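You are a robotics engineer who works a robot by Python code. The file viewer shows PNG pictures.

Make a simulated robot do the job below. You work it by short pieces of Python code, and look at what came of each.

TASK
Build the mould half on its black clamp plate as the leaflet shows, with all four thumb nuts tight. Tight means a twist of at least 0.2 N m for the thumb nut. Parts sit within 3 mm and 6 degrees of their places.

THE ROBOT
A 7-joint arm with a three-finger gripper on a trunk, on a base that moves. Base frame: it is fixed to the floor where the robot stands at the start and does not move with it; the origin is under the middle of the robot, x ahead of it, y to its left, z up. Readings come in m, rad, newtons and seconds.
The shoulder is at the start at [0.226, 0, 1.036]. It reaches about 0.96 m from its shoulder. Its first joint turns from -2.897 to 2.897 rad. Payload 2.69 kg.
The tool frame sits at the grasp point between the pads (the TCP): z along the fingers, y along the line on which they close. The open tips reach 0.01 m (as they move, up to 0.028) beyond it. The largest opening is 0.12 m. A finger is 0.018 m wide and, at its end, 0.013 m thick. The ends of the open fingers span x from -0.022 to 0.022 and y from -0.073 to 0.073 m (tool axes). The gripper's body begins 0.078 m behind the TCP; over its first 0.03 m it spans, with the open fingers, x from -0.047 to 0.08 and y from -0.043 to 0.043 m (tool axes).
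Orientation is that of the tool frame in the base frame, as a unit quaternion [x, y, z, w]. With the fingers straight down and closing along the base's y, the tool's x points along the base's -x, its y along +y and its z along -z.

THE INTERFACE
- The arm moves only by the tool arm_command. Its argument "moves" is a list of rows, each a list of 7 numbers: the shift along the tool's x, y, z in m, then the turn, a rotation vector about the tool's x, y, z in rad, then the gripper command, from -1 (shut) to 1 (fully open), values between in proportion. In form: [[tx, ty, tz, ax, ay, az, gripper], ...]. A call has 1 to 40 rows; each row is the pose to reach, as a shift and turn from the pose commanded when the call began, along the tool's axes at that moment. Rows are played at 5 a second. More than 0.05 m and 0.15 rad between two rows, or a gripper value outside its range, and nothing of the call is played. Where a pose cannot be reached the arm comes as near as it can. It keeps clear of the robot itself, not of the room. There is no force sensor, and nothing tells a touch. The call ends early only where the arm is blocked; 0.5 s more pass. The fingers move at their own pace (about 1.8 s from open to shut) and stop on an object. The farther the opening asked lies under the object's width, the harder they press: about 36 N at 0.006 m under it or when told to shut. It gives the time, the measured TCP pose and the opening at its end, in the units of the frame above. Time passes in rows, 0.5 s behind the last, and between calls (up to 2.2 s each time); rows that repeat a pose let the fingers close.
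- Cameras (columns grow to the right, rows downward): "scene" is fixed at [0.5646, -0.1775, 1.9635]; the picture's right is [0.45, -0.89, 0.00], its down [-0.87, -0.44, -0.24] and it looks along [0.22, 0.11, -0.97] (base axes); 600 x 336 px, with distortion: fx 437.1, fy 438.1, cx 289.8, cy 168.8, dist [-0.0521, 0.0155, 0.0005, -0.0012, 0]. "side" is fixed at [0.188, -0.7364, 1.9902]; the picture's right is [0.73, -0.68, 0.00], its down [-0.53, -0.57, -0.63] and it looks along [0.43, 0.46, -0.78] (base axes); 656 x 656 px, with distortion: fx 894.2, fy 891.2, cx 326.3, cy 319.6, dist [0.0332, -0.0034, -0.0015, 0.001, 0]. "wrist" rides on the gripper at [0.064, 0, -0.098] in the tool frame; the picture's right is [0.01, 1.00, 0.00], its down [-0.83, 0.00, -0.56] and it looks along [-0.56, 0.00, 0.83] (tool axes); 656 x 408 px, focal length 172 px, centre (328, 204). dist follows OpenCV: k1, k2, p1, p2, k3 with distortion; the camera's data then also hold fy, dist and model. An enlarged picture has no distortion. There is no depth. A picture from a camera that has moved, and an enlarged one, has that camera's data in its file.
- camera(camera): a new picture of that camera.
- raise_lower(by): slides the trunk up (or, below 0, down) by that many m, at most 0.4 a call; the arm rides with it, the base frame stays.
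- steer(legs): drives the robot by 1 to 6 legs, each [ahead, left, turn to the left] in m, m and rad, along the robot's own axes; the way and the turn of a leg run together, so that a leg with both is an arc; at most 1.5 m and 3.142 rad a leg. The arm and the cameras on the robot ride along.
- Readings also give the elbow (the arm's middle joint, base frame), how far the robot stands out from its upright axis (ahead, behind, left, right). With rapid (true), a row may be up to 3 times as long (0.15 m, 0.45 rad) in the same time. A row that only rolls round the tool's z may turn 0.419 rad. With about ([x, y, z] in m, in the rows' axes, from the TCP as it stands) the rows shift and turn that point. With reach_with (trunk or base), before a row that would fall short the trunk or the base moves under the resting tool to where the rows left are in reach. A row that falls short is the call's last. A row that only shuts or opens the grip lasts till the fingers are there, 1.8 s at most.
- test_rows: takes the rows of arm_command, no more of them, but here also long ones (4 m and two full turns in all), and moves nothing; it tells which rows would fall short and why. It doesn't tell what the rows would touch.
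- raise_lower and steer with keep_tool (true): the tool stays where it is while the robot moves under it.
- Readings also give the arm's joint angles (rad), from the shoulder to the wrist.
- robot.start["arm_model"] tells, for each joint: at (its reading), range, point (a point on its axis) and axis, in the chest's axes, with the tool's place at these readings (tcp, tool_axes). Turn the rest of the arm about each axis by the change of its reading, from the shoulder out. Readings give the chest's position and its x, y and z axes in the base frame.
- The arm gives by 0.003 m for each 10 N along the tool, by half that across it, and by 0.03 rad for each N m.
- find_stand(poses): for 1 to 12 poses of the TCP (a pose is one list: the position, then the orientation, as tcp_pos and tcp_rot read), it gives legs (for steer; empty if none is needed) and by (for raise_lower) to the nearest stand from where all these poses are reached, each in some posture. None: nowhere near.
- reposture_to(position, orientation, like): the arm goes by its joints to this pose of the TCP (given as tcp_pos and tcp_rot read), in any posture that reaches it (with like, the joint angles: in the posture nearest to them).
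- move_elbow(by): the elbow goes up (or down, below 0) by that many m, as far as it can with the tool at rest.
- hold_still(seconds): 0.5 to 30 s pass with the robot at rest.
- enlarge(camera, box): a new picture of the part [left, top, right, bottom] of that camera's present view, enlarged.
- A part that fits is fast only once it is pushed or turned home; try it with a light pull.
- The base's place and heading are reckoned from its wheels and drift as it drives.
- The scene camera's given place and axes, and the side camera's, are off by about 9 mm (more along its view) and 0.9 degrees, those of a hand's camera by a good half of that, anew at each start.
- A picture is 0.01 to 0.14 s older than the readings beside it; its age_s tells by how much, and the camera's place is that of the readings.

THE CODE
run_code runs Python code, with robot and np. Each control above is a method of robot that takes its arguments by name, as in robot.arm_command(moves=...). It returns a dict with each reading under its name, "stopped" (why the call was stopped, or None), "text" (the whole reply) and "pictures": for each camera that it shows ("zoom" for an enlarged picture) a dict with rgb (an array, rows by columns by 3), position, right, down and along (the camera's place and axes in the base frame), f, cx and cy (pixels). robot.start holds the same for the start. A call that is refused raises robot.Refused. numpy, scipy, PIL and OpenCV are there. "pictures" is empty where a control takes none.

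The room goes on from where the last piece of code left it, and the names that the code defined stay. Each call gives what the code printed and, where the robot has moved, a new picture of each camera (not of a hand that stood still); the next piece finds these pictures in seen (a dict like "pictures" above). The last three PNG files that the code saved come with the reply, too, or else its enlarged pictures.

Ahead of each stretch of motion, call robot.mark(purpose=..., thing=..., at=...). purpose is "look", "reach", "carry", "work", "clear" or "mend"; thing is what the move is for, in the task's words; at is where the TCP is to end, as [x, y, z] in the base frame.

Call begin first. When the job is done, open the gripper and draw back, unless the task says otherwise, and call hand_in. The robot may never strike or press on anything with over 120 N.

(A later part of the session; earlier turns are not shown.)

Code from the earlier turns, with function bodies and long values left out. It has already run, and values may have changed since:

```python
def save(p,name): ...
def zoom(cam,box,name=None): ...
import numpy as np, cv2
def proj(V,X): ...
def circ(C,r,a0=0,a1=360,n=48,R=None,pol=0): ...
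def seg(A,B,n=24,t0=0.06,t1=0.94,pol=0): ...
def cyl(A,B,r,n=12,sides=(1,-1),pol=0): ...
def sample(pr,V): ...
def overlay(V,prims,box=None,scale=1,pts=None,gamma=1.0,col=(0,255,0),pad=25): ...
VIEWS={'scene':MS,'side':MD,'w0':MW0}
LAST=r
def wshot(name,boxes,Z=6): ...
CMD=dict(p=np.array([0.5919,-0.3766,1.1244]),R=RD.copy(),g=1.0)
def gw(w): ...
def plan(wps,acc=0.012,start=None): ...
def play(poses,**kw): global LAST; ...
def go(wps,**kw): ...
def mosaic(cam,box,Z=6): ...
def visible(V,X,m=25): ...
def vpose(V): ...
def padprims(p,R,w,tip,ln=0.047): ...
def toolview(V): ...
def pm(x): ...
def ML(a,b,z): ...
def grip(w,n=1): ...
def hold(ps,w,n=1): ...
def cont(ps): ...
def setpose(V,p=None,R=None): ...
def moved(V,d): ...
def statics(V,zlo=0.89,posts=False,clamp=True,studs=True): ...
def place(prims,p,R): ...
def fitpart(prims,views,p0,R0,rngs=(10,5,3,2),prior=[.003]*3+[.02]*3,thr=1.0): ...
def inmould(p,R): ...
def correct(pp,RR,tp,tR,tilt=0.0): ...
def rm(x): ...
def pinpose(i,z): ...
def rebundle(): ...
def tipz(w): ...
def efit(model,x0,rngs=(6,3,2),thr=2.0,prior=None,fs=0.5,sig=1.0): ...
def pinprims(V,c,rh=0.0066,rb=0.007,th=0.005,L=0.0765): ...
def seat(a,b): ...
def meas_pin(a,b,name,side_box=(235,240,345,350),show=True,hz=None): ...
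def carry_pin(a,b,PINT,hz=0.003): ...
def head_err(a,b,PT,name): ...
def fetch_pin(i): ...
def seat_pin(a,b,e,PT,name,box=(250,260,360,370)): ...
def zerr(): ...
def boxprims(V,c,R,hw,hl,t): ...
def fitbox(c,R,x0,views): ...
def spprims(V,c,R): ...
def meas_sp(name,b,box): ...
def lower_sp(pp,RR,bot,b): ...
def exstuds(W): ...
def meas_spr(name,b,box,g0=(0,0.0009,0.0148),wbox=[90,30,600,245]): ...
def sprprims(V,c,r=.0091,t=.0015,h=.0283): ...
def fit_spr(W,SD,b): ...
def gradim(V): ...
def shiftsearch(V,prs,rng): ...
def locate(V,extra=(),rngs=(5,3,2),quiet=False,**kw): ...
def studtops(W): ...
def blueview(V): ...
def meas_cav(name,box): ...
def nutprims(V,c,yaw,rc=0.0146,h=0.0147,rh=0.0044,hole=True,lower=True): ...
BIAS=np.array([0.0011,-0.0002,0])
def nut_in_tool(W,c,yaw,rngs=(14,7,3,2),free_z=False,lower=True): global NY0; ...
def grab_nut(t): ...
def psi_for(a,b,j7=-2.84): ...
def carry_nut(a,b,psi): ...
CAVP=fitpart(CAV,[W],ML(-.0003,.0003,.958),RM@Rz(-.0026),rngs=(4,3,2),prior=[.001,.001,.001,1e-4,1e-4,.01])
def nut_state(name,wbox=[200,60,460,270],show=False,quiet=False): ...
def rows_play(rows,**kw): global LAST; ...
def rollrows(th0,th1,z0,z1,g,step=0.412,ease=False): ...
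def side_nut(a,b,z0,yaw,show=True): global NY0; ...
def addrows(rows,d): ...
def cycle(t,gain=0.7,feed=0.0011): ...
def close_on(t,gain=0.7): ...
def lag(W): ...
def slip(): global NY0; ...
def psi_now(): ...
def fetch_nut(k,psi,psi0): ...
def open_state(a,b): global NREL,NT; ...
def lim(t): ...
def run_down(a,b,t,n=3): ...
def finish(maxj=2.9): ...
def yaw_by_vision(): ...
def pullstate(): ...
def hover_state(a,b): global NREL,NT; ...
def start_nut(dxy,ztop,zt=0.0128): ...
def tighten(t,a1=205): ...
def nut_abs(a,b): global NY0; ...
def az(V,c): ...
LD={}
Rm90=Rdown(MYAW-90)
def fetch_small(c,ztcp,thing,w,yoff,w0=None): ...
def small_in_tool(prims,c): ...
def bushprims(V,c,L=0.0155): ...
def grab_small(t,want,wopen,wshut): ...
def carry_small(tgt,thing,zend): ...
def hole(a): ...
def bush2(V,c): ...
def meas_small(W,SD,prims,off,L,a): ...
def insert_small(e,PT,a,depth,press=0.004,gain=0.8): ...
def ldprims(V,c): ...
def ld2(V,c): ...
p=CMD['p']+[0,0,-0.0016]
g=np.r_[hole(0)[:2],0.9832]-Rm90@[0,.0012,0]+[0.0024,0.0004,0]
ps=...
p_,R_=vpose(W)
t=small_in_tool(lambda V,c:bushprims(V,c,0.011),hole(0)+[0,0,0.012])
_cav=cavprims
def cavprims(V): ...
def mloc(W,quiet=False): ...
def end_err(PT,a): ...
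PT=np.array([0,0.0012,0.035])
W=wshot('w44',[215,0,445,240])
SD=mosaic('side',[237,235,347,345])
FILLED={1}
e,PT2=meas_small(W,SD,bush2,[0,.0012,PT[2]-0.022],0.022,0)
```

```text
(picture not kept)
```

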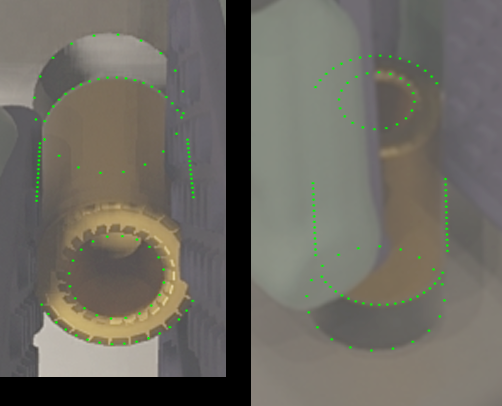

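```python
PT=PT2; FILLED={0,1}
robot.mark(purpose='work',thing='brass bush',at=[CMD['p'][0],CMD['p'][1],0.984])
p=CMD['p']-e*[0.6,0.8,0]; z0=p[2]-e[2]   # command at which the end is level with the rim
go([dict(p=[p[0],p[1],z0+0.002],v=0.003,blend=0),dict(p=[p[0],p[1],z0-0.004],v=0.002)]); e,W=end_err(PT,0)
for d in (0.008,0.0095,0.015):
    go([dict(p=[p[0],p[1],z0-d],v=0.002)]); e,W=end_err(PT,0)
```

```text
t=388.0 cmd=[ 0.7646 -0.0541  0.9905] err_mm=[-2.3  0.  -2.2] rot_mrad=[ 3. -3.  4.] w=0.0098 q=[-0.96  1.85  1.2   2.08 -2.   -1.74  0.42] chestz=1.0345 stop=None
locate: holes 2/2 vs reading [-0.4  0.3  0.6 -4.   0.3  2.2] vs cmd [-2.6  0.1 -0.6] [-1.4 -1.8  6.3] rms 0.33 n 105 inl 0.35
end - hole [-0.07 -0.03 -4.25]  z lag -0.59
t=388.8 cmd=[ 0.7646 -0.0541  0.9865] err_mm=[-2.2  1.7  0.6] rot_mrad=[ 3. -3.  4.] w=0.0098 q=[-0.96  1.85  1.2   2.08 -2.   -1.74  0.42] chestz=1.0345 stop=None
locate: holes 2/3 vs reading [ 0.4 -0.6  0.  -3.8  0.1  1.9] vs cmd [-2.5  0.2  0.9] [-1.6 -2.   6.5] rms 0.37 n 108 inl 0.36
end - hole [ 0.03  0.05 -6.75]  z lag 0.91
t=389.3 cmd=[ 0.7646 -0.0541  0.985 ] err_mm=[-3.3  0.6  1.1] rot_mrad=[ 3. -3.  4.] w=0.0098 q=[-0.96  1.85  1.2   2.08 -2.   -1.74  0.42] chestz=1.0345 stop=None
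locate: holes 0/1 vs reading [ 1.  -0.4  0.1 -4.  -0.2  2.3] vs cmd [-2.5  0.2  1. ] [-0.9 -1.9  6.4] rms 0.36 n 108 inl 0.36
end - hole [ 0.1   0.07 -8.14]  z lag 1.01
t=390.1 cmd=[ 0.7646 -0.0541  0.9795] err_mm=[-2.5 -0.6  4.8] rot_mrad=[-2. -4.  4.] w=0.0098 q=[-0.96  1.84  1.21  2.09 -1.99 -1.74  0.42] chestz=1.0348 stop=None
locate: holes 2/3 vs reading [ 0.2  0.7 -0.  -4.   0.2  1.3] vs cmd [-2.6  0.3  4.5] [-4.3 -4.1  6.2] rms 0.35 n 103 inl 0.35
end - hole [  0.01   0.04 -10.11]  z lag 4.54
at 390 s; pictures: scene, wrist, side, blank.png
```

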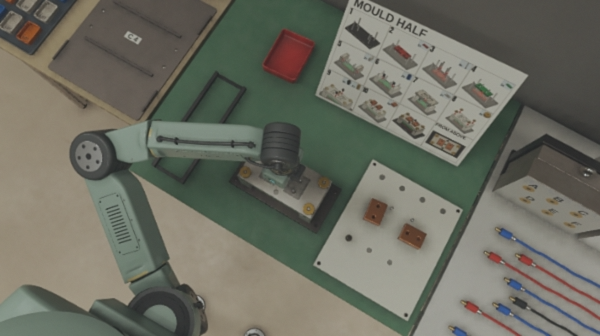

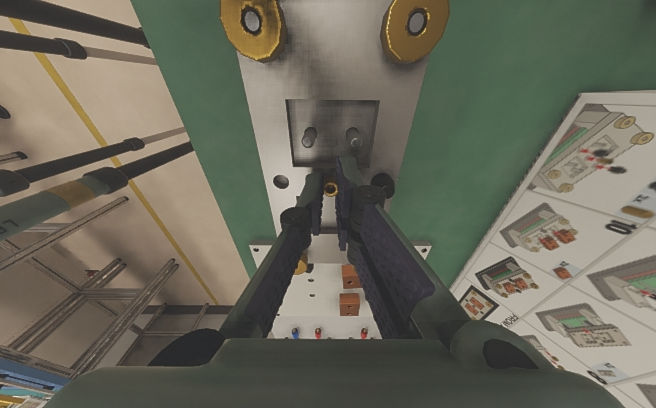

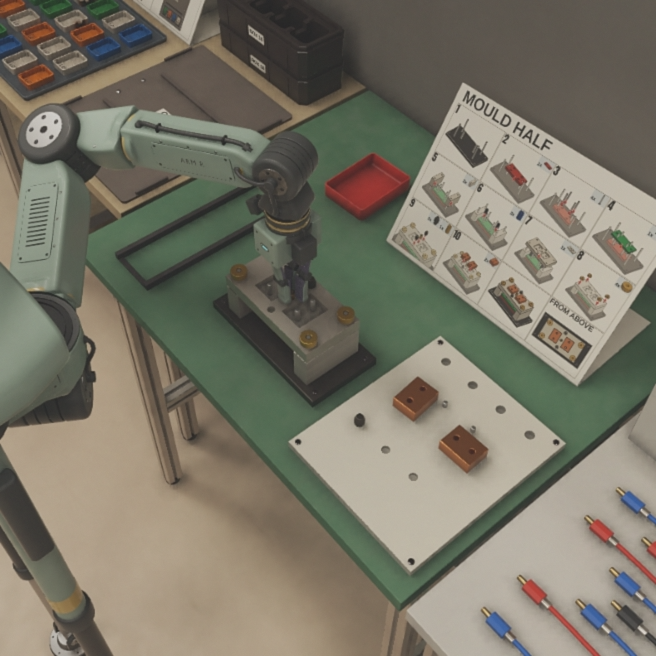

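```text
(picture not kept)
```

```python
go([dict(p=CMD['p']+[0,0,0.0045],v=0.002,blend=0),dict(p=CMD['p']+[0,0,0.0058],v=0.0007)])
e,W=end_err(PT,0)
```

```text
t=391.4 cmd=[ 0.7646 -0.0541  0.9853] err_mm=[-2.   0.1 -0.9] rot_mrad=[ 1. -1.  4.] w=0.0098 q=[-0.96  1.84  1.2   2.08 -1.99 -1.74  0.42] chestz=1.0345 stop=None
locate: holes 2/2 vs reading [ 0.4  0.   0.3 -3.2 -1.1  2.6] vs cmd [-2.5  0.1  0.6] [-1.8 -2.2  6.6] rms 0.41 n 113 inl 0.38
end - hole [ 0.03  0.02 -8.29]  z lag 0.57
at 391 s; pictures: scene, wrist, side, blank.png
```

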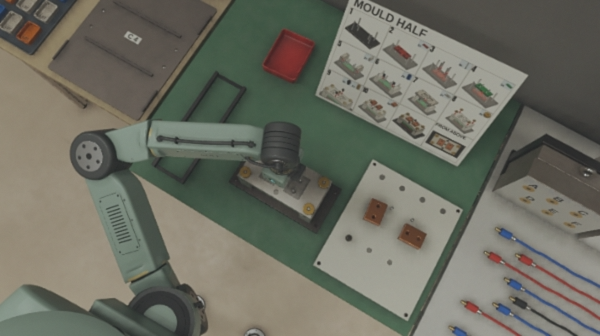

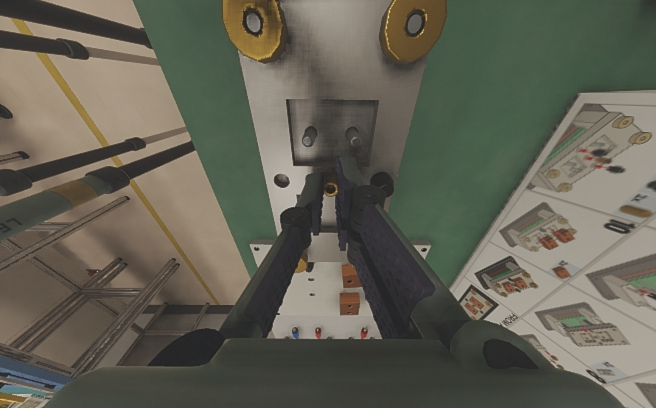

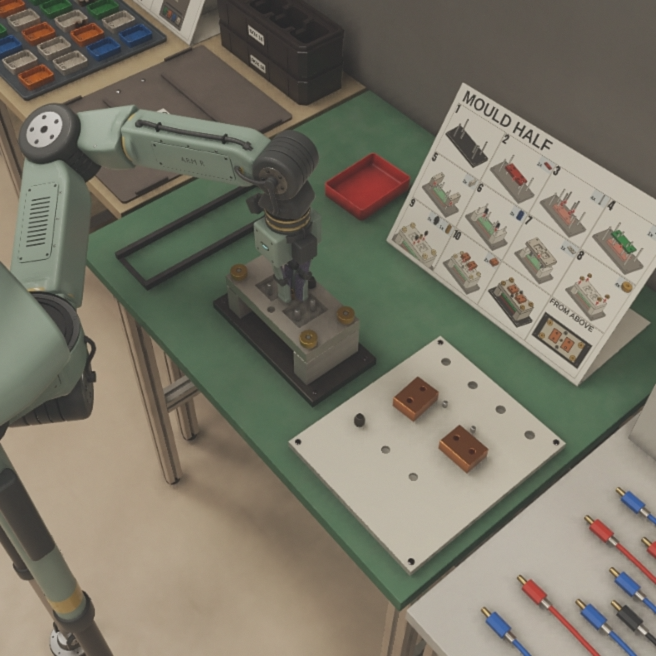

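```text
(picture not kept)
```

```python
import inspect
print(CMD, {k:v for k,v in LAST.items() if k not in('pictures','text')})
z1=robot.enlarge(camera='side',box=[170,200,390,420])
z2=robot.enlarge(camera='scene',box=[200,40,480,240])
```

```text
{'p': array([ 0.7646, -0.0541,  0.9853]), 'R': array([[ 0.0549,  0.9985,  0.    ],
       [ 0.9985, -0.0549,  0.    ],
       [ 0.    ,  0.    , -1.    ]]), 'g': np.float64(-0.9666666666666667)} {'stopped': None, 'clock': 391.4, 'tcp_pos': [0.7626, -0.054, 0.9844], 'tcp_rot': [0.725, 0.689, 0.001, 0.0], 'width': 0.0098, 'joint angles': [-0.962, 1.845, 1.203, 2.08, -1.993, -1.744, 0.417], 'elbow': [0.6066, 0.2625, 1.1437], "joints allow a turn about the tool's z of": [2.618, -3.491], 'trunk travel left (down, up)': [-0.613, 0.0], 'robot x, y, heading': [0.1586, -0.0006, 0.003], 'stands out': [0.652, 0.306, 0.325, 0.306], 'chest position': [0.2838, -0.0, 1.0345], 'chest axes': [[1.0, 0.0015, 0.0], [-0.0015, 1.0, 0.0], [0.0, 0.0, 1.0]]}
at 391 s; pictures: 2325_zoom.png, 2326_zoom.png
```

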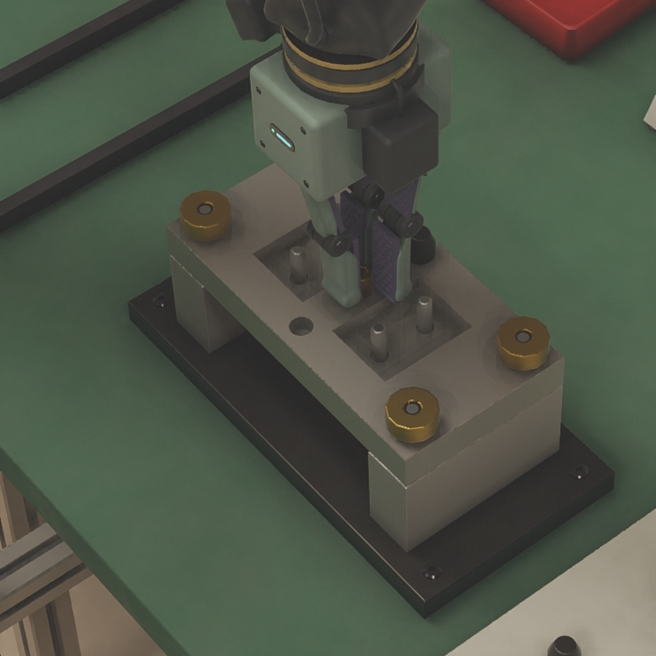

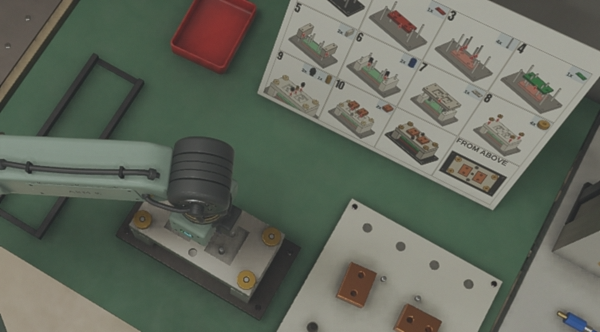

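```python
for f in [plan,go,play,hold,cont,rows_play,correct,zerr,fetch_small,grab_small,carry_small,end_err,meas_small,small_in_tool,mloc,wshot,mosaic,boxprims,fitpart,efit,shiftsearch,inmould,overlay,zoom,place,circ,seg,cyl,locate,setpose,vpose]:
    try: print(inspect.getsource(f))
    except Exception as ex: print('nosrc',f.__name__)
z1=robot.enlarge(camera='scene',box=[320,80,420,136])
z2=robot.enlarge(camera='scene',box=[360,105,460,161])
```

```text
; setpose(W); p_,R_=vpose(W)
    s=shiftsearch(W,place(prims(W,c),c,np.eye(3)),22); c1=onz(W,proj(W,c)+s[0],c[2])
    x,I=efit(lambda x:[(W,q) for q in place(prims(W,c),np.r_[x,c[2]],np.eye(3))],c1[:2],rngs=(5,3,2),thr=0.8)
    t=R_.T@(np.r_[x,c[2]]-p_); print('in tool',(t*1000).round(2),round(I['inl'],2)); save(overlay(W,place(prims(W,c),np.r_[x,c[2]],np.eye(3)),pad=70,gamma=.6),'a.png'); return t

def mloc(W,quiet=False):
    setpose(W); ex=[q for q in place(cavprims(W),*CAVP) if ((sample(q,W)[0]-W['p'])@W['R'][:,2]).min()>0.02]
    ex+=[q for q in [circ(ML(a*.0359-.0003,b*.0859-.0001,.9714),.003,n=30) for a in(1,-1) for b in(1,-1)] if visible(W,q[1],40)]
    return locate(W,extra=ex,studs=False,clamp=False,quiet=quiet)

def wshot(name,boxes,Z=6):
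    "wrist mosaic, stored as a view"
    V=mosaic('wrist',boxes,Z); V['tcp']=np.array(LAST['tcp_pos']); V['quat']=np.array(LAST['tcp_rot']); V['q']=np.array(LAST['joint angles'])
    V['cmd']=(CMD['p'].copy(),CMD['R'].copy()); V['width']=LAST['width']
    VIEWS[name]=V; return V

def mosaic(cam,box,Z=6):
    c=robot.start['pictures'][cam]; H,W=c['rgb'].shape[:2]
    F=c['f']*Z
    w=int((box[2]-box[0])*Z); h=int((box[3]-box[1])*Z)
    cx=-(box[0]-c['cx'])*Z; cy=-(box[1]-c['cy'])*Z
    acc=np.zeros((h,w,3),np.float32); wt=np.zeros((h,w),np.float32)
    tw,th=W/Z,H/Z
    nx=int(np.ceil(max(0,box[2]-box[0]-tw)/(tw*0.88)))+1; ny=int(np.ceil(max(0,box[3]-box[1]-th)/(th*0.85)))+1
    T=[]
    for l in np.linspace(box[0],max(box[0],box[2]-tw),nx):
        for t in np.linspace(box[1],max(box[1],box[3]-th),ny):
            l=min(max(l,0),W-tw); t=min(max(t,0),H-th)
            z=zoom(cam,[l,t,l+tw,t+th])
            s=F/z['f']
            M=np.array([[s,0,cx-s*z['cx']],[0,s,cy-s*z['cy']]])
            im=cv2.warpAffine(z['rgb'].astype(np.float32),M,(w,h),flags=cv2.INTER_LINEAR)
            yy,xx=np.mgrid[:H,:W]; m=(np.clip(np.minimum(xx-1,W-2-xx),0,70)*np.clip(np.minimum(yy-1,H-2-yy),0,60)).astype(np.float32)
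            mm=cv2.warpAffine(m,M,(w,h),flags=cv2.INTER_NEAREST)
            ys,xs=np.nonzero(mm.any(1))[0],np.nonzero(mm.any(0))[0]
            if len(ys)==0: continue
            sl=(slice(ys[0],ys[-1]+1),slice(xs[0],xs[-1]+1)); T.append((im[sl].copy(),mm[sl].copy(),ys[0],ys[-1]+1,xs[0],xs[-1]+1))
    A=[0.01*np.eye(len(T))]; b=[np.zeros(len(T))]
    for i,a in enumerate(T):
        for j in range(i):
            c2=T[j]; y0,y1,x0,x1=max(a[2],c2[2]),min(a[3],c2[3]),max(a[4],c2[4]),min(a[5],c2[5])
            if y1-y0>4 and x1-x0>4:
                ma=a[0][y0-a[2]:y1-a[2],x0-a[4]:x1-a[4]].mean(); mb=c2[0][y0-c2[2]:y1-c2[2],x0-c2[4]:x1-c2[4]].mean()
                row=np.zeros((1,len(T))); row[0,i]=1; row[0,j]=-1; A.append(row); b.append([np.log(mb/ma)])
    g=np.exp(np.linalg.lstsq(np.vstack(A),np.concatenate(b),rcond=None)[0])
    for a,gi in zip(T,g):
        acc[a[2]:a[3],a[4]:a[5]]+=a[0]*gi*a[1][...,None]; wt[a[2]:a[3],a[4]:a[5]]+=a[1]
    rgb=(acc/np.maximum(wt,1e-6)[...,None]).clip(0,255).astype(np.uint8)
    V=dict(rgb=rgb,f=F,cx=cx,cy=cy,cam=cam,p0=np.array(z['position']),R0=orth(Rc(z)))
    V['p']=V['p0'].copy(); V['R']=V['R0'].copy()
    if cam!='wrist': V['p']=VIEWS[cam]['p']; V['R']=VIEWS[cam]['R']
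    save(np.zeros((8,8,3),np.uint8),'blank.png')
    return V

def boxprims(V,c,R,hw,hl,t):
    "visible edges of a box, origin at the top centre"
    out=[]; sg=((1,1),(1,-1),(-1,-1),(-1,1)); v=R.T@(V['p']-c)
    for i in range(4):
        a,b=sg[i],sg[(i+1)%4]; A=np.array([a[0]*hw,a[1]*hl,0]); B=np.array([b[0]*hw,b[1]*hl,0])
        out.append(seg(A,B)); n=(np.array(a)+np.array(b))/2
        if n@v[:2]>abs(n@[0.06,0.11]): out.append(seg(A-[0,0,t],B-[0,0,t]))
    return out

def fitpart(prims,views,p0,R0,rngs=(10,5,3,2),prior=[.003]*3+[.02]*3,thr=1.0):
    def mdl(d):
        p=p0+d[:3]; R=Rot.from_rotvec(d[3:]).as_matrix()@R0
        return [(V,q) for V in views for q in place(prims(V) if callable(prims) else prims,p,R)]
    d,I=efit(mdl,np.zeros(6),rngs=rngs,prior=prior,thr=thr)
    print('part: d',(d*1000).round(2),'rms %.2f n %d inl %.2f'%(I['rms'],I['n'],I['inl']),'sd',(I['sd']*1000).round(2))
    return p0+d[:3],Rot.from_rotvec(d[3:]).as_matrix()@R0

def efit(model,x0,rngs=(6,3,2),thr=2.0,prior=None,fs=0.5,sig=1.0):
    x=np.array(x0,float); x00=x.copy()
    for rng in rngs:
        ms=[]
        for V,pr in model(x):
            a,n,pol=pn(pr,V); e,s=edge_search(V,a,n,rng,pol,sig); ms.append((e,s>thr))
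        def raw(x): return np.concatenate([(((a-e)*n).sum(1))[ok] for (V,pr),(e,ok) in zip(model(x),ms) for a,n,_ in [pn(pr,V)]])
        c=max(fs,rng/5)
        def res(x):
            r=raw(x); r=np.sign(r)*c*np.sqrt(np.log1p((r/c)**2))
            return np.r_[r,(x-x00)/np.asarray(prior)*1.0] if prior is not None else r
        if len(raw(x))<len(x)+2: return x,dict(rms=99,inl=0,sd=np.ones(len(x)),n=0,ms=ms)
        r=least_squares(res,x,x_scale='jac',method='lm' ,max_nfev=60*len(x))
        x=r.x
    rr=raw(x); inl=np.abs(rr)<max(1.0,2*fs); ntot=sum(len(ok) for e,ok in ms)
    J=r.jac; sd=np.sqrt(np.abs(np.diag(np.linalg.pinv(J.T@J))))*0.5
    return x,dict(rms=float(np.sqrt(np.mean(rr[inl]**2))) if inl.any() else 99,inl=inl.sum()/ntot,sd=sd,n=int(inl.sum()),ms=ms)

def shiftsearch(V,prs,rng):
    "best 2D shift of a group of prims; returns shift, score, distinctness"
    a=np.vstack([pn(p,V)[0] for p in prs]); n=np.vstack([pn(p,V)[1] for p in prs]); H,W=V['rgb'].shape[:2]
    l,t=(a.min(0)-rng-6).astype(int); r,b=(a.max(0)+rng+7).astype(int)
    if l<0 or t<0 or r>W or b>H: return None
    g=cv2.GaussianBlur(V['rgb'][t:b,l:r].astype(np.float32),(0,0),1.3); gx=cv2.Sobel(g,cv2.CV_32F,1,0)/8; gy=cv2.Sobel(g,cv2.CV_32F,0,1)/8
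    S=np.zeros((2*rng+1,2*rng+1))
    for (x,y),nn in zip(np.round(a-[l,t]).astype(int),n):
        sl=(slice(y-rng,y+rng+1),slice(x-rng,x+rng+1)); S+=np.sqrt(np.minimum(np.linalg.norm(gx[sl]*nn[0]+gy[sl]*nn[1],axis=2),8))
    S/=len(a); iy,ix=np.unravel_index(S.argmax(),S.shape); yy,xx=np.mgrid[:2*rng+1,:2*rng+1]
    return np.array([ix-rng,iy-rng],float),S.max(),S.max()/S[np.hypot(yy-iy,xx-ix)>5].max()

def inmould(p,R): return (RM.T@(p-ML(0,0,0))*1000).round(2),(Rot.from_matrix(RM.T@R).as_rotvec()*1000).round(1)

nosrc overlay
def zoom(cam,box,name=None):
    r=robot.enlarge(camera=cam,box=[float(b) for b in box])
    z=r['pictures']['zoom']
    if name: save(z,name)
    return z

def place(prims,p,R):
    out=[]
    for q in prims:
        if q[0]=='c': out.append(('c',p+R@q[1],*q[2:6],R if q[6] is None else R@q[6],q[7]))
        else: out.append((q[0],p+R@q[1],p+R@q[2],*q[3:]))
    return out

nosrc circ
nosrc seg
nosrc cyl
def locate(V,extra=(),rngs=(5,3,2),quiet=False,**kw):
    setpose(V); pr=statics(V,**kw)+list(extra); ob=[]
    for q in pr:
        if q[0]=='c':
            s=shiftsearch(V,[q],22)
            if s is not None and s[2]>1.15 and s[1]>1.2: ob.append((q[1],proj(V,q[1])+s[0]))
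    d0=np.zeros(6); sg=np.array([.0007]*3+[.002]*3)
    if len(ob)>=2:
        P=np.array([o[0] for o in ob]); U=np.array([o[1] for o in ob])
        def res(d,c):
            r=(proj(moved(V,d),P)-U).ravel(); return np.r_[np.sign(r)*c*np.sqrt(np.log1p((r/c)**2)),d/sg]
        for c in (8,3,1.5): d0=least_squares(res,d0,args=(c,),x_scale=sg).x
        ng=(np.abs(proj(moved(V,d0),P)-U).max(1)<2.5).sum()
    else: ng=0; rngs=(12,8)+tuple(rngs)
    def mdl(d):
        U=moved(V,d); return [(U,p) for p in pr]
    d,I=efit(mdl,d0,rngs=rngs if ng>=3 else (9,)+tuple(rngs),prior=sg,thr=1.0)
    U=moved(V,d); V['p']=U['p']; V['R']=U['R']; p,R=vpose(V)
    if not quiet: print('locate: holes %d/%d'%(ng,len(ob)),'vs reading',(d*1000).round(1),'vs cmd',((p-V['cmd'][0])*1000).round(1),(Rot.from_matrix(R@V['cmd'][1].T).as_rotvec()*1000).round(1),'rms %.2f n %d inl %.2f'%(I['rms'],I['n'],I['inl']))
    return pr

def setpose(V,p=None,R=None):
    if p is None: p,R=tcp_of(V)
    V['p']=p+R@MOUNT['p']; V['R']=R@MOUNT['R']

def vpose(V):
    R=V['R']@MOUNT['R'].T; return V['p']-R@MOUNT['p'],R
at 391 s; pictures: 2327_zoom.png, 2328_zoom.png
```

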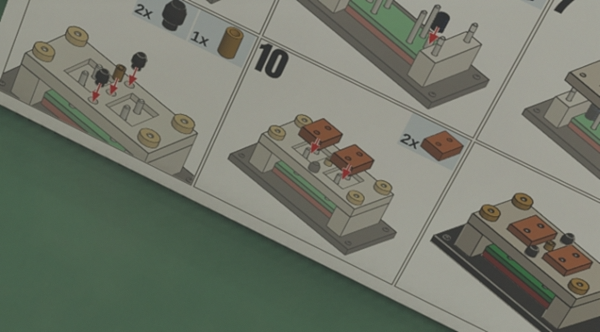

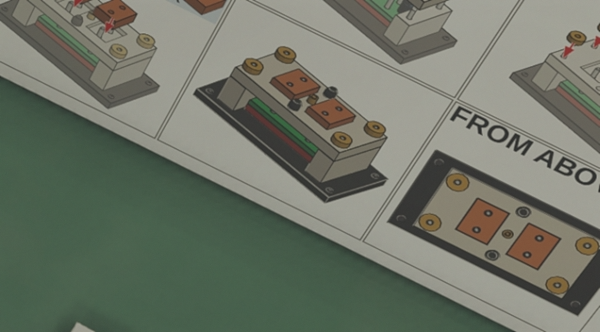

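```python
THING='brass bush'
print(PT, hole(0))
p=CMD['p']+[0,0,0.0098]
robot.mark(purpose='work',thing=THING,at=[*p])
go([dict(p=p,v=0.004)])
e,W=end_err(PT,0)
```

```text
[-0.0001  0.0013  0.0359] [ 0.7634 -0.0542  0.9582]
t=392.3 cmd=[ 0.7646 -0.0541  0.9951] err_mm=[-2.4  0.9 -1.9] rot_mrad=[ 1. -1.  4.] w=0.0098 q=[-0.96  1.85  1.18  2.07 -2.01 -1.76  0.42] chestz=1.0345 stop=None
locate: holes 2/2 vs reading [ 0.  -0.3  1.6 -2.7 -0.6  2.4] vs cmd [-2.8  0.3 -0.3] [-0.3 -1.1  6.5] rms 0.39 n 118 inl 0.40
end - hole [-0.23  0.23  0.59]  z lag -0.35
at 392 s; pictures: scene, wrist, side, blank.png
```

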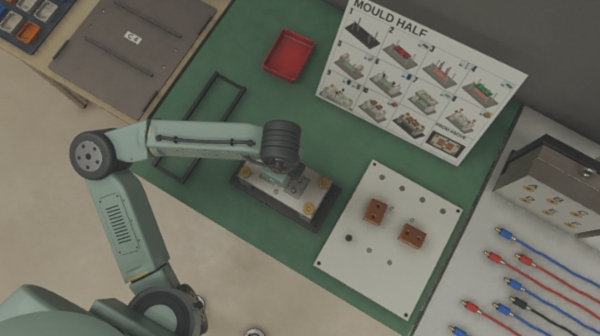

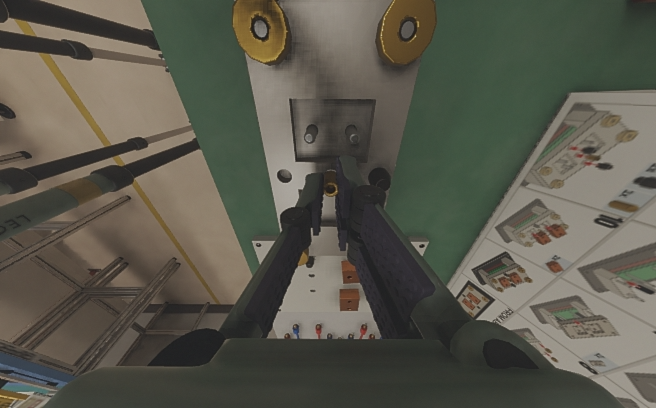

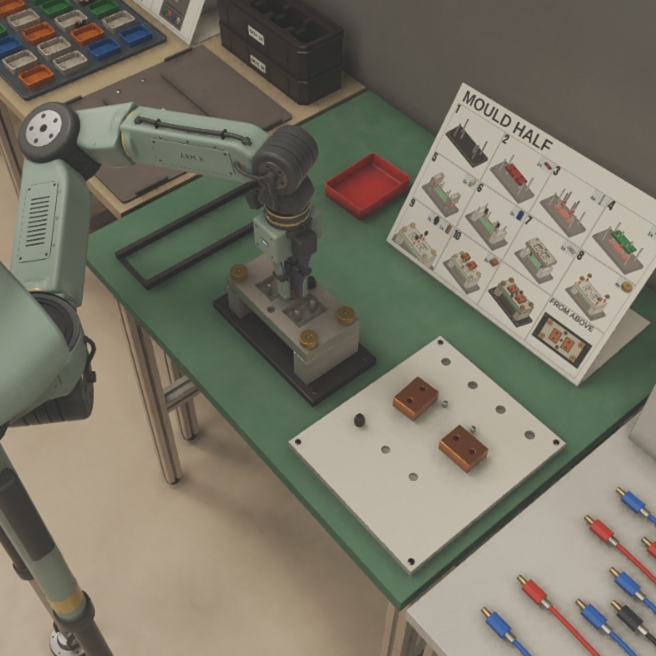

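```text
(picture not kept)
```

```python
p=CMD['p']-e*[0.5,0.5,0]
robot.mark(purpose='work',thing=THING,at=[0.7634,-0.054,0.984])
go([dict(p=p+[0,0,0.0025],v=0.003)])
go([dict(p=p+[0,0,0.0003],v=0.002,blend=0),dict(p=p+[0,0,-e[2]-0.004],v=0.002,blend=0),dict(p=p+[0,0,-e[2]-0.010-0.0055],v=0.003)])
e,W=end_err(PT,0)
```

```text
t=392.8 cmd=[ 0.7647 -0.0542  0.9976] err_mm=[-1.  -0.5 -0.3] rot_mrad=[ 1. -1.  4.] w=0.0098 q=[-0.96  1.86  1.18  2.06 -2.01 -1.76  0.42] chestz=1.0345 stop=None
t=394.8 cmd=[ 0.7647 -0.0542  0.979 ] err_mm=[-1.7 -0.3  5.1] rot_mrad=[ 1. -4.  4.] w=0.0098 q=[-0.96  1.84  1.21  2.08 -1.99 -1.74  0.42] chestz=1.0355 stop=None
locate: holes 2/2 vs reading [-0.  -0.1  0.3 -3.3  0.3  2. ] vs cmd [-2.4 -0.1  5. ] [-1.5 -3.3  6.7] rms 0.41 n 114 inl 0.38
end - hole [  0.28  -0.31 -10.18]  z lag 4.97
at 395 s; pictures: scene, wrist, side, blank.png
```

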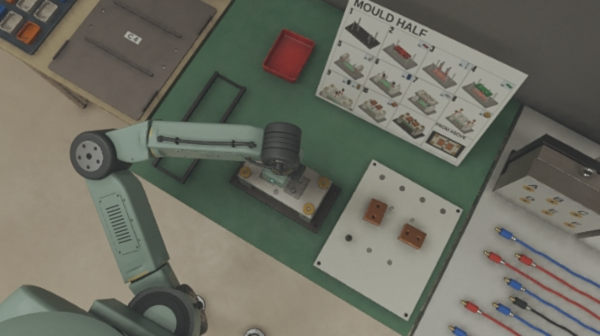

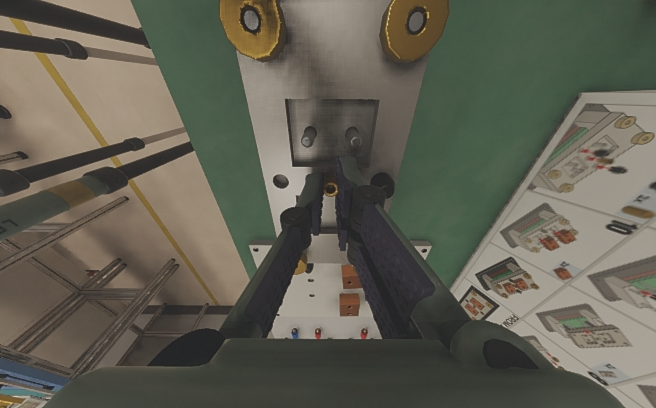

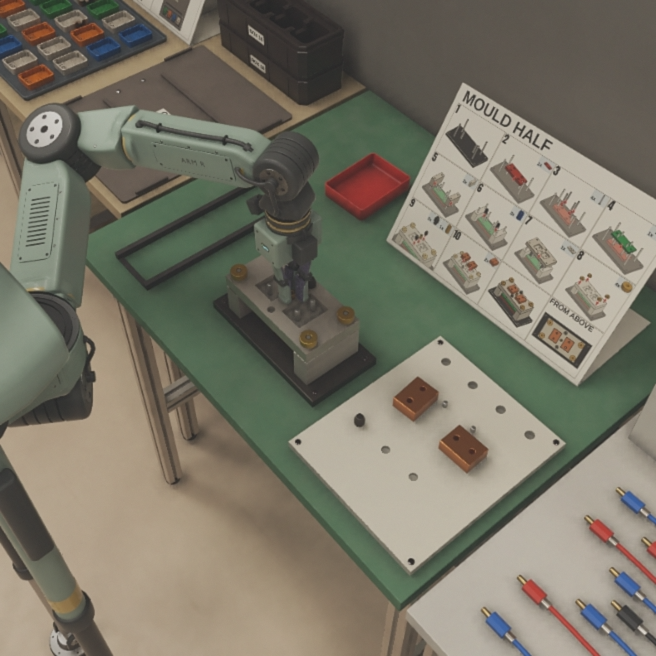

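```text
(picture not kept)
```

```python
cl=np.r_[LD['ld1'][:2],0.8982]
robot.mark(purpose='clear',thing='brass bush',at=[0.7634,-0.054,1.035])
p=CMD['p']+[0,0,0.0043]
ps=plan([dict(p=p,v=0.003)]); ps=hold(ps,0.021,1); play(ps)
p=CMD['p'].copy()
g=np.r_[cl[:2],0.9071]-Rm90@[0,0.001,0]+BIAS
robot.mark(purpose='reach',thing='black pin',at=[*g])
go([dict(p=[p[0],p[1],1.035],v=0.025,blend=0.02),dict(p=[g[0],g[1],1.015],R=Rm90,w=0.032,blend=0.05),dict(p=g+[0,0,0.03],v=0.03,blend=0.0),dict(p=g+[0,0,0.002],v=0.012)])
t=small_in_tool(ldprims,cl)
```

```text
t=395.7 cmd=[ 0.7647 -0.0542  0.9833] err_mm=[-1.7 -0.5  0.8] rot_mrad=[ 1. -1.  4.] w=0.0206 q=[-0.96  1.84  1.21  2.08 -1.99 -1.74  0.42] chestz=1.0357 stop=None
t=399.0 cmd=[ 0.7179 -0.255   0.9091] err_mm=[-1.2 -1.1 -0.4] rot_mrad=[-2. -4.  5.] w=0.0318 q=[-0.41  1.87  1.45  2.05 -1.88 -1.53 -0.03] chestz=1.0349 stop=None
in tool [ 1.38  2.   10.42] 0.74
at 399 s; pictures: scene, wrist, side, blank.png, a.png
```

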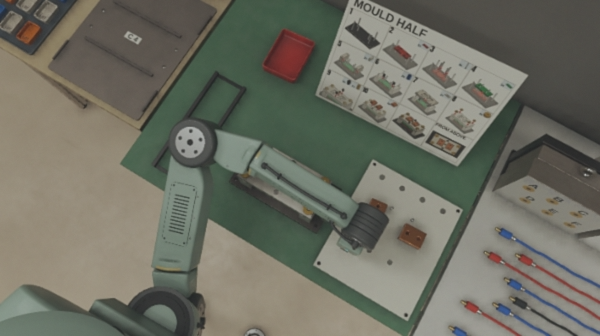

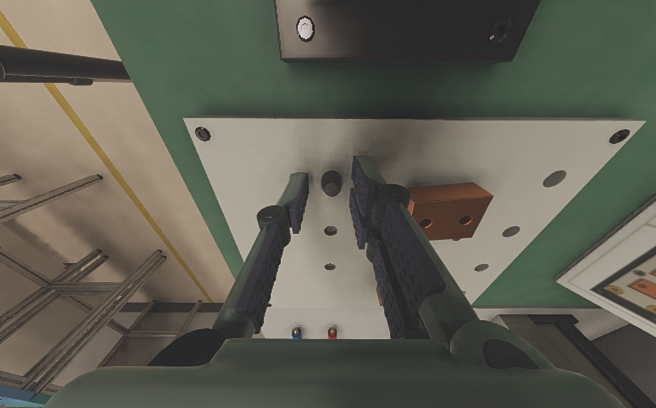

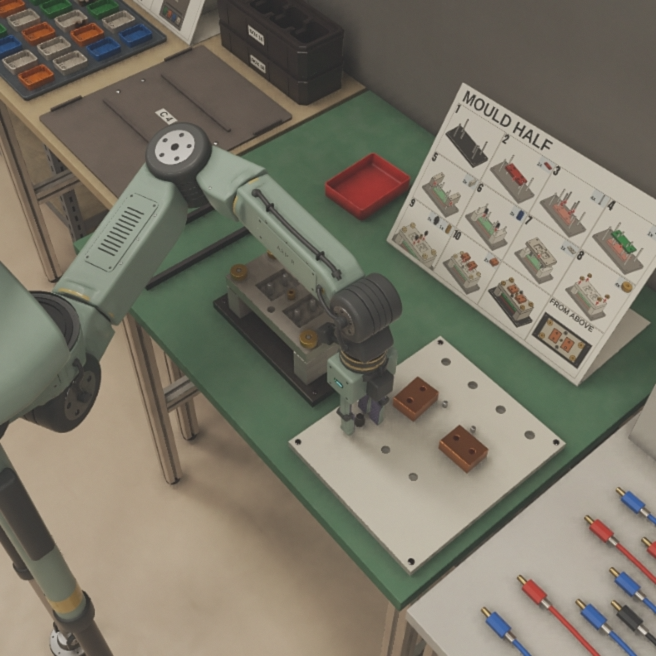

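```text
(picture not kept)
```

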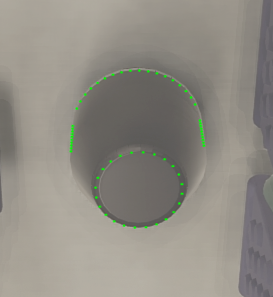

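```python
grab_small(t,[0,0.001,0.0089],0.024,0.007)
print(LAST['width'])
```

```text
t=400.2 cmd=[ 0.719  -0.2537  0.9076] err_mm=[-1.5 -1.2  0.6] rot_mrad=[-2. -4.  5.] w=0.0155 q=[-0.42  1.87  1.45  2.05 -1.88 -1.53 -0.03] chestz=1.0349 stop=None
0.0155
at 400 s; pictures: scene, wrist, side
```

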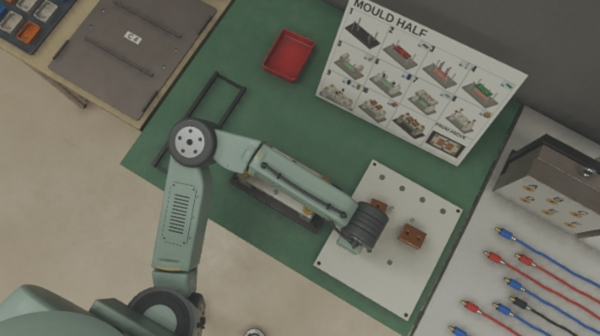

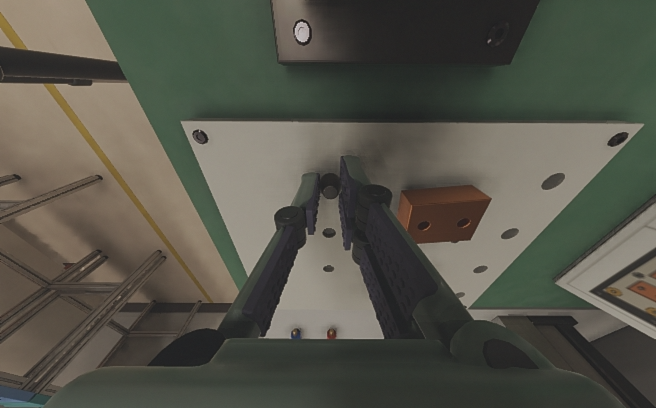

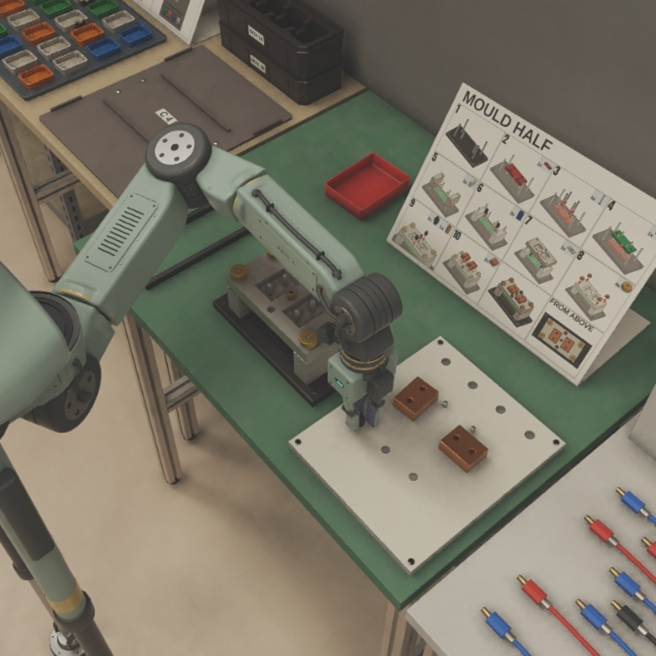

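```python
carry_small(np.r_[hole(-1)[:2],0.999]-Rm90@[0,.001,0]+[0.0025,0.0003,0],'black pin',0.9835)
W=wshot('w45',[215,0,445,240]); mloc(W)
u=proj(VIEWS['side'],hole(-1)); print(u, VIEWS['side']['f'])
SD=mosaic('side',[217,250,327,360])
e,PT=meas_small(W,SD,ld2,[0,.001,.0091],0.0263,-1)
```

```text
t=404.1 cmd=[ 0.726  -0.0516  0.999 ] err_mm=[-1.3 -0.2  0.7] rot_mrad=[-0. -3.  4.] w=0.0155 q=[-1.01  1.84  1.12  2.17 -2.06 -1.77  0.35] chestz=1.0346 stop=None
locate: holes 0/1 vs reading [ 0.7 -0.4  0.5 -1.4  1.8  0.1] vs cmd [-2.2 -0.7  1. ] [-1.1 -0.1  3.7] rms 0.43 n 142 inl 0.53
[1085.3437 1256.3906] 5365.200000000001
part: d [-0.25 -0.25 -0.13  1.02  1.95 -0.  ] rms 0.50 n 75 inl 0.48 sd [0.03 0.03 0.04 1.64 1.99 0.  ]
end - hole [-0.02 -0.67  6.31] top in tool [-0.26  0.76  9.23]
at 404 s; pictures: scene, wrist, side, blank.png, a.png
```

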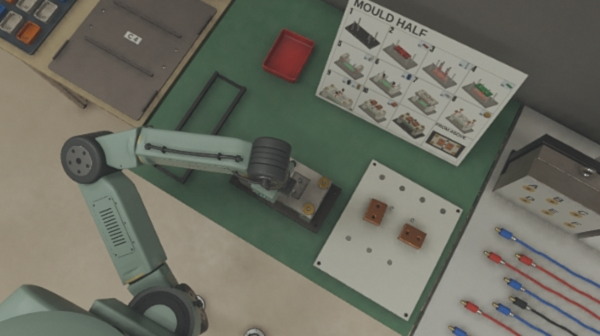

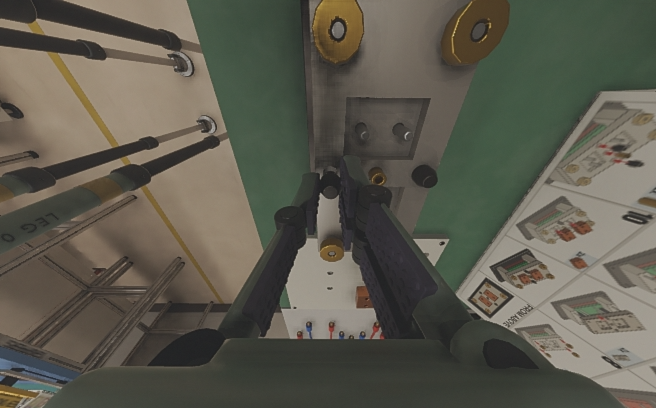

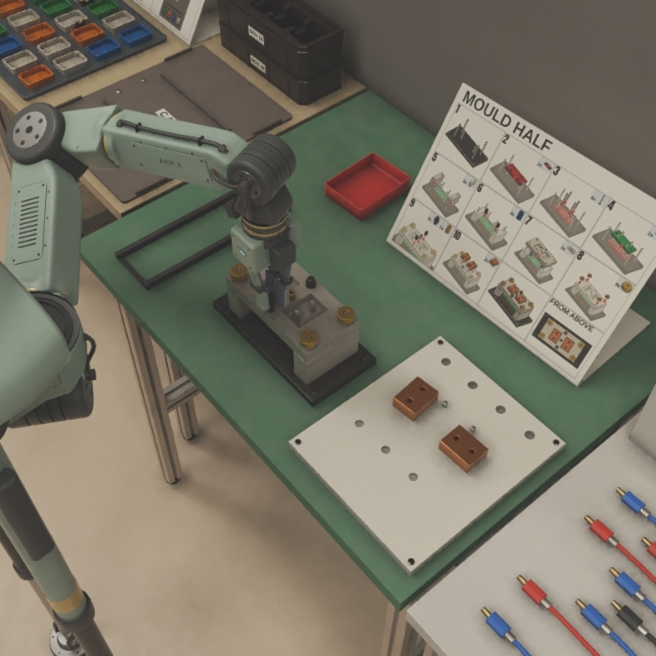

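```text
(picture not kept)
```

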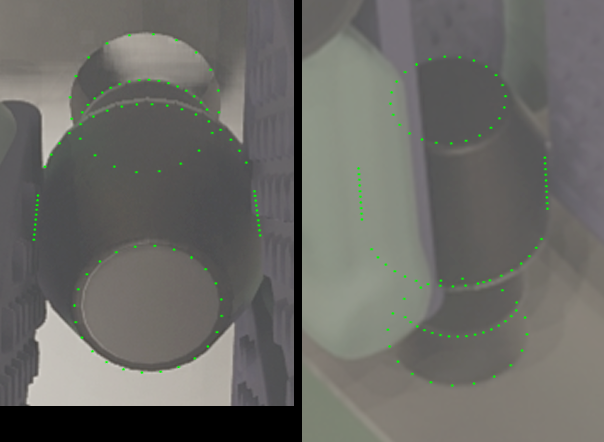

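```python
THING='black pin'
e,W=insert_small(e,PT,-1,0.010,press=0.005)
```

```text
t=404.8 cmd=[ 0.726  -0.0511  0.9942] err_mm=[-2.  -1.1 -1. ] rot_mrad=[0. 0. 1.] w=0.0155 q=[-1.01  1.83  1.13  2.18 -2.05 -1.76  0.35] chestz=1.0346 stop=None
locate: holes 0/1 vs reading [0.3 0.3 0.7 0.1 1.2 1.9] vs cmd [-2.3 -1.3  0.1] [0.3 2.  3.5] rms 0.39 n 120 inl 0.45
end - hole [-0.12 -0.63  0.6 ]  z lag 0.12
t=406.4 cmd=[ 0.7261 -0.0506  0.9786] err_mm=[-2.2  0.4  4.7] rot_mrad=[-3. -3.  4.] w=0.0155 q=[-1.01  1.82  1.14  2.2  -2.02 -1.75  0.34] chestz=1.0366 stop=None
locate: holes 0/1 vs reading [ 0.1 -0.9  0.2  0.5  0.6  0.9] vs cmd [-2.7 -0.9  5.2] [-1.3 -2.9  4.7] rms 0.38 n 92 inl 0.34
end - hole [-0.29  0.14 -9.89]  z lag 5.22
at 406 s; pictures: scene, wrist, side, blank.png
```

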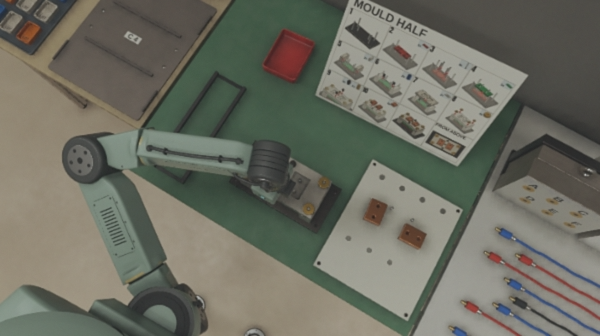

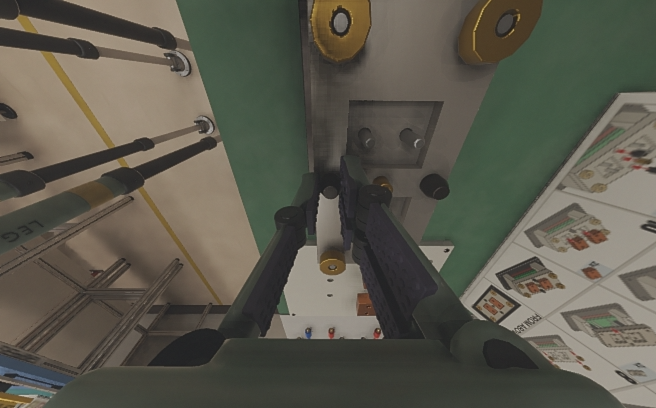

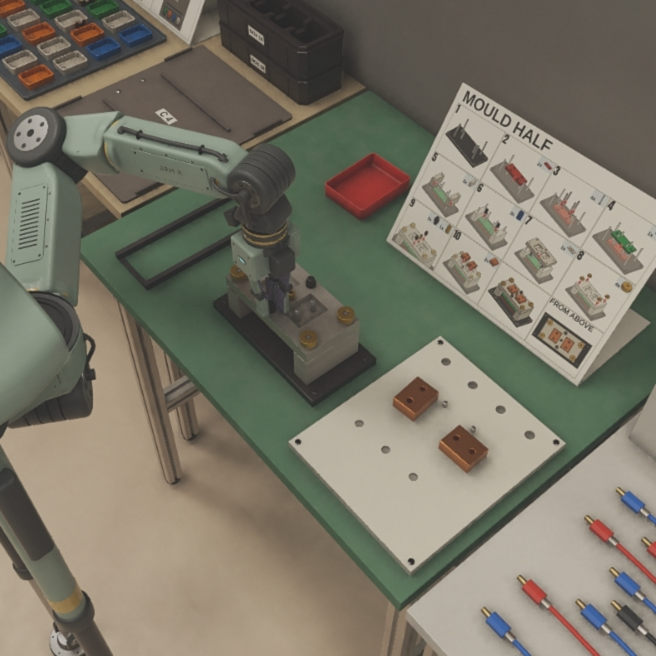

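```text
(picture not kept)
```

```python
p=CMD['p']+[0,0,0.0052+0.002]
robot.mark(purpose='work',thing='black pin',at=[*p])
go([dict(p=p,v=0.003)])
e,W=end_err(PT,-1)
```

```text
t=407.4 cmd=[ 0.7261 -0.0506  0.9858] err_mm=[-3.7 -0.9 -2.1] rot_mrad=[0. 0. 1.] w=0.0155 q=[-1.01  1.82  1.14  2.2  -2.03 -1.76  0.34] chestz=1.0358 stop=None
locate: holes 0/0 vs reading [-0.7  0.5  0.8  0.9  1.6 -3.7] vs cmd [-4.  -0.4  0.2] [ 1.3  1.5 -1.8] rms 0.52 n 43 inl 0.16
end - hole [-1.74  0.74 -7.74]  z lag 0.18
at 407 s; pictures: scene, wrist, side, blank.png
```

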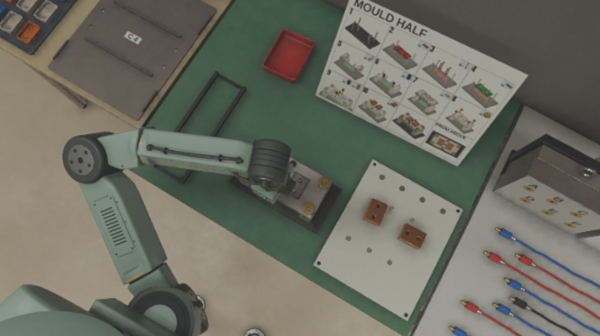

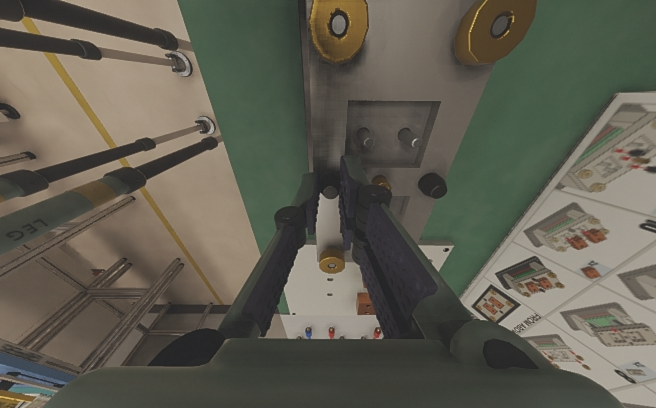

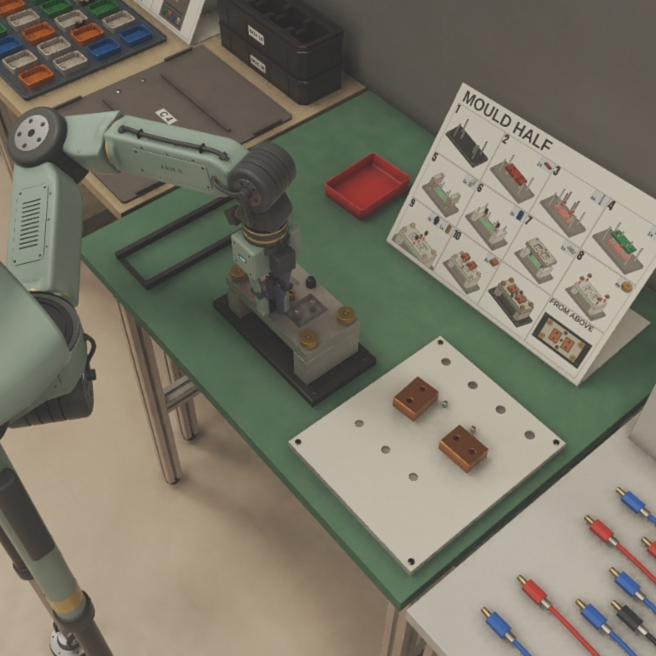

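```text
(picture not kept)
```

```python
FILLED.add(-1)
W=wshot('w46',[215,0,545,240]); mloc(W)
SD=mosaic('side',[217,250,327,360])
e,_=meas_small(W,SD,ld2,[0,.001,.0091],0.0263,-1)
p_,R_=vpose(W); print(p_, p_-CMD['p'])
save(SD['rgb'],'b.png')
```

```text
locate: holes 0/1 vs reading [ 1.3  0.1  0.7 -0.9 -0.2  1.3] vs cmd [-2.  -0.8  0. ] [-0.4 -0.3  3.2] rms 0.39 n 124 inl 0.46
part: d [-0.43 -0.11 -0.28  3.08  0.04 -0.  ] rms 0.52 n 63 inl 0.40 sd [0.02 0.03 0.04 2.02 2.   0.  ]
end - hole [ 0.13  0.48 -8.06] top in tool [-0.13  0.57  9.38]
[ 0.7241 -0.0514  0.9858] [-0.002  -0.0008  0.    ]
at 407 s; pictures: blank.png, a.png, b.png
```

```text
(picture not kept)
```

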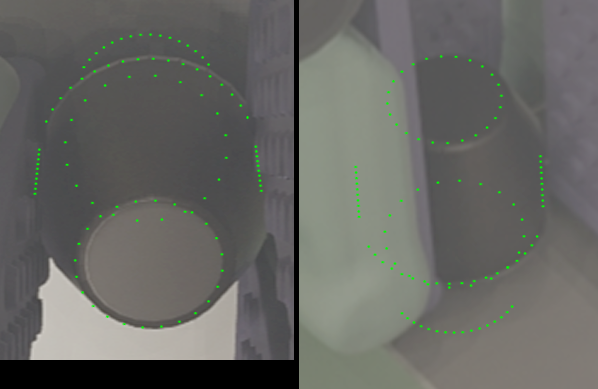

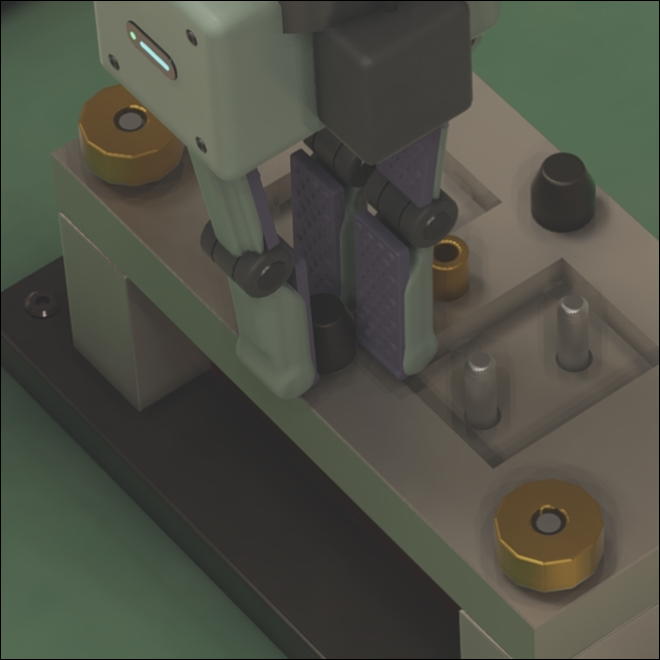

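```python
p=CMD['p']+[0,0,0.0105]
robot.mark(purpose='work',thing='black pin',at=[*p])
go([dict(p=p,v=0.004)])
W=wshot('w47',[215,0,545,240]); mloc(W); p_,R_=vpose(W); e=p_+R_@PT-hole(-1); print((e*1000).round(2))
```

```text
t=408.3 cmd=[ 0.7261 -0.0506  0.9963] err_mm=[-3.5 -0.5 -0.1] rot_mrad=[0. 0. 1.] w=0.0155 q=[-1.01  1.84  1.12  2.18 -2.05 -1.76  0.35] chestz=1.0368 stop=None
locate: holes 0/1 vs reading [ 0.3  0.4 -0.2 -1.6  0.6  1.1] vs cmd [-2.5 -0.6  0.3] [-1.9 -0.1  3.1] rms 0.38 n 122 inl 0.46
[-0.17  0.37  2.89]
at 408 s; pictures: scene, wrist, side, blank.png
```

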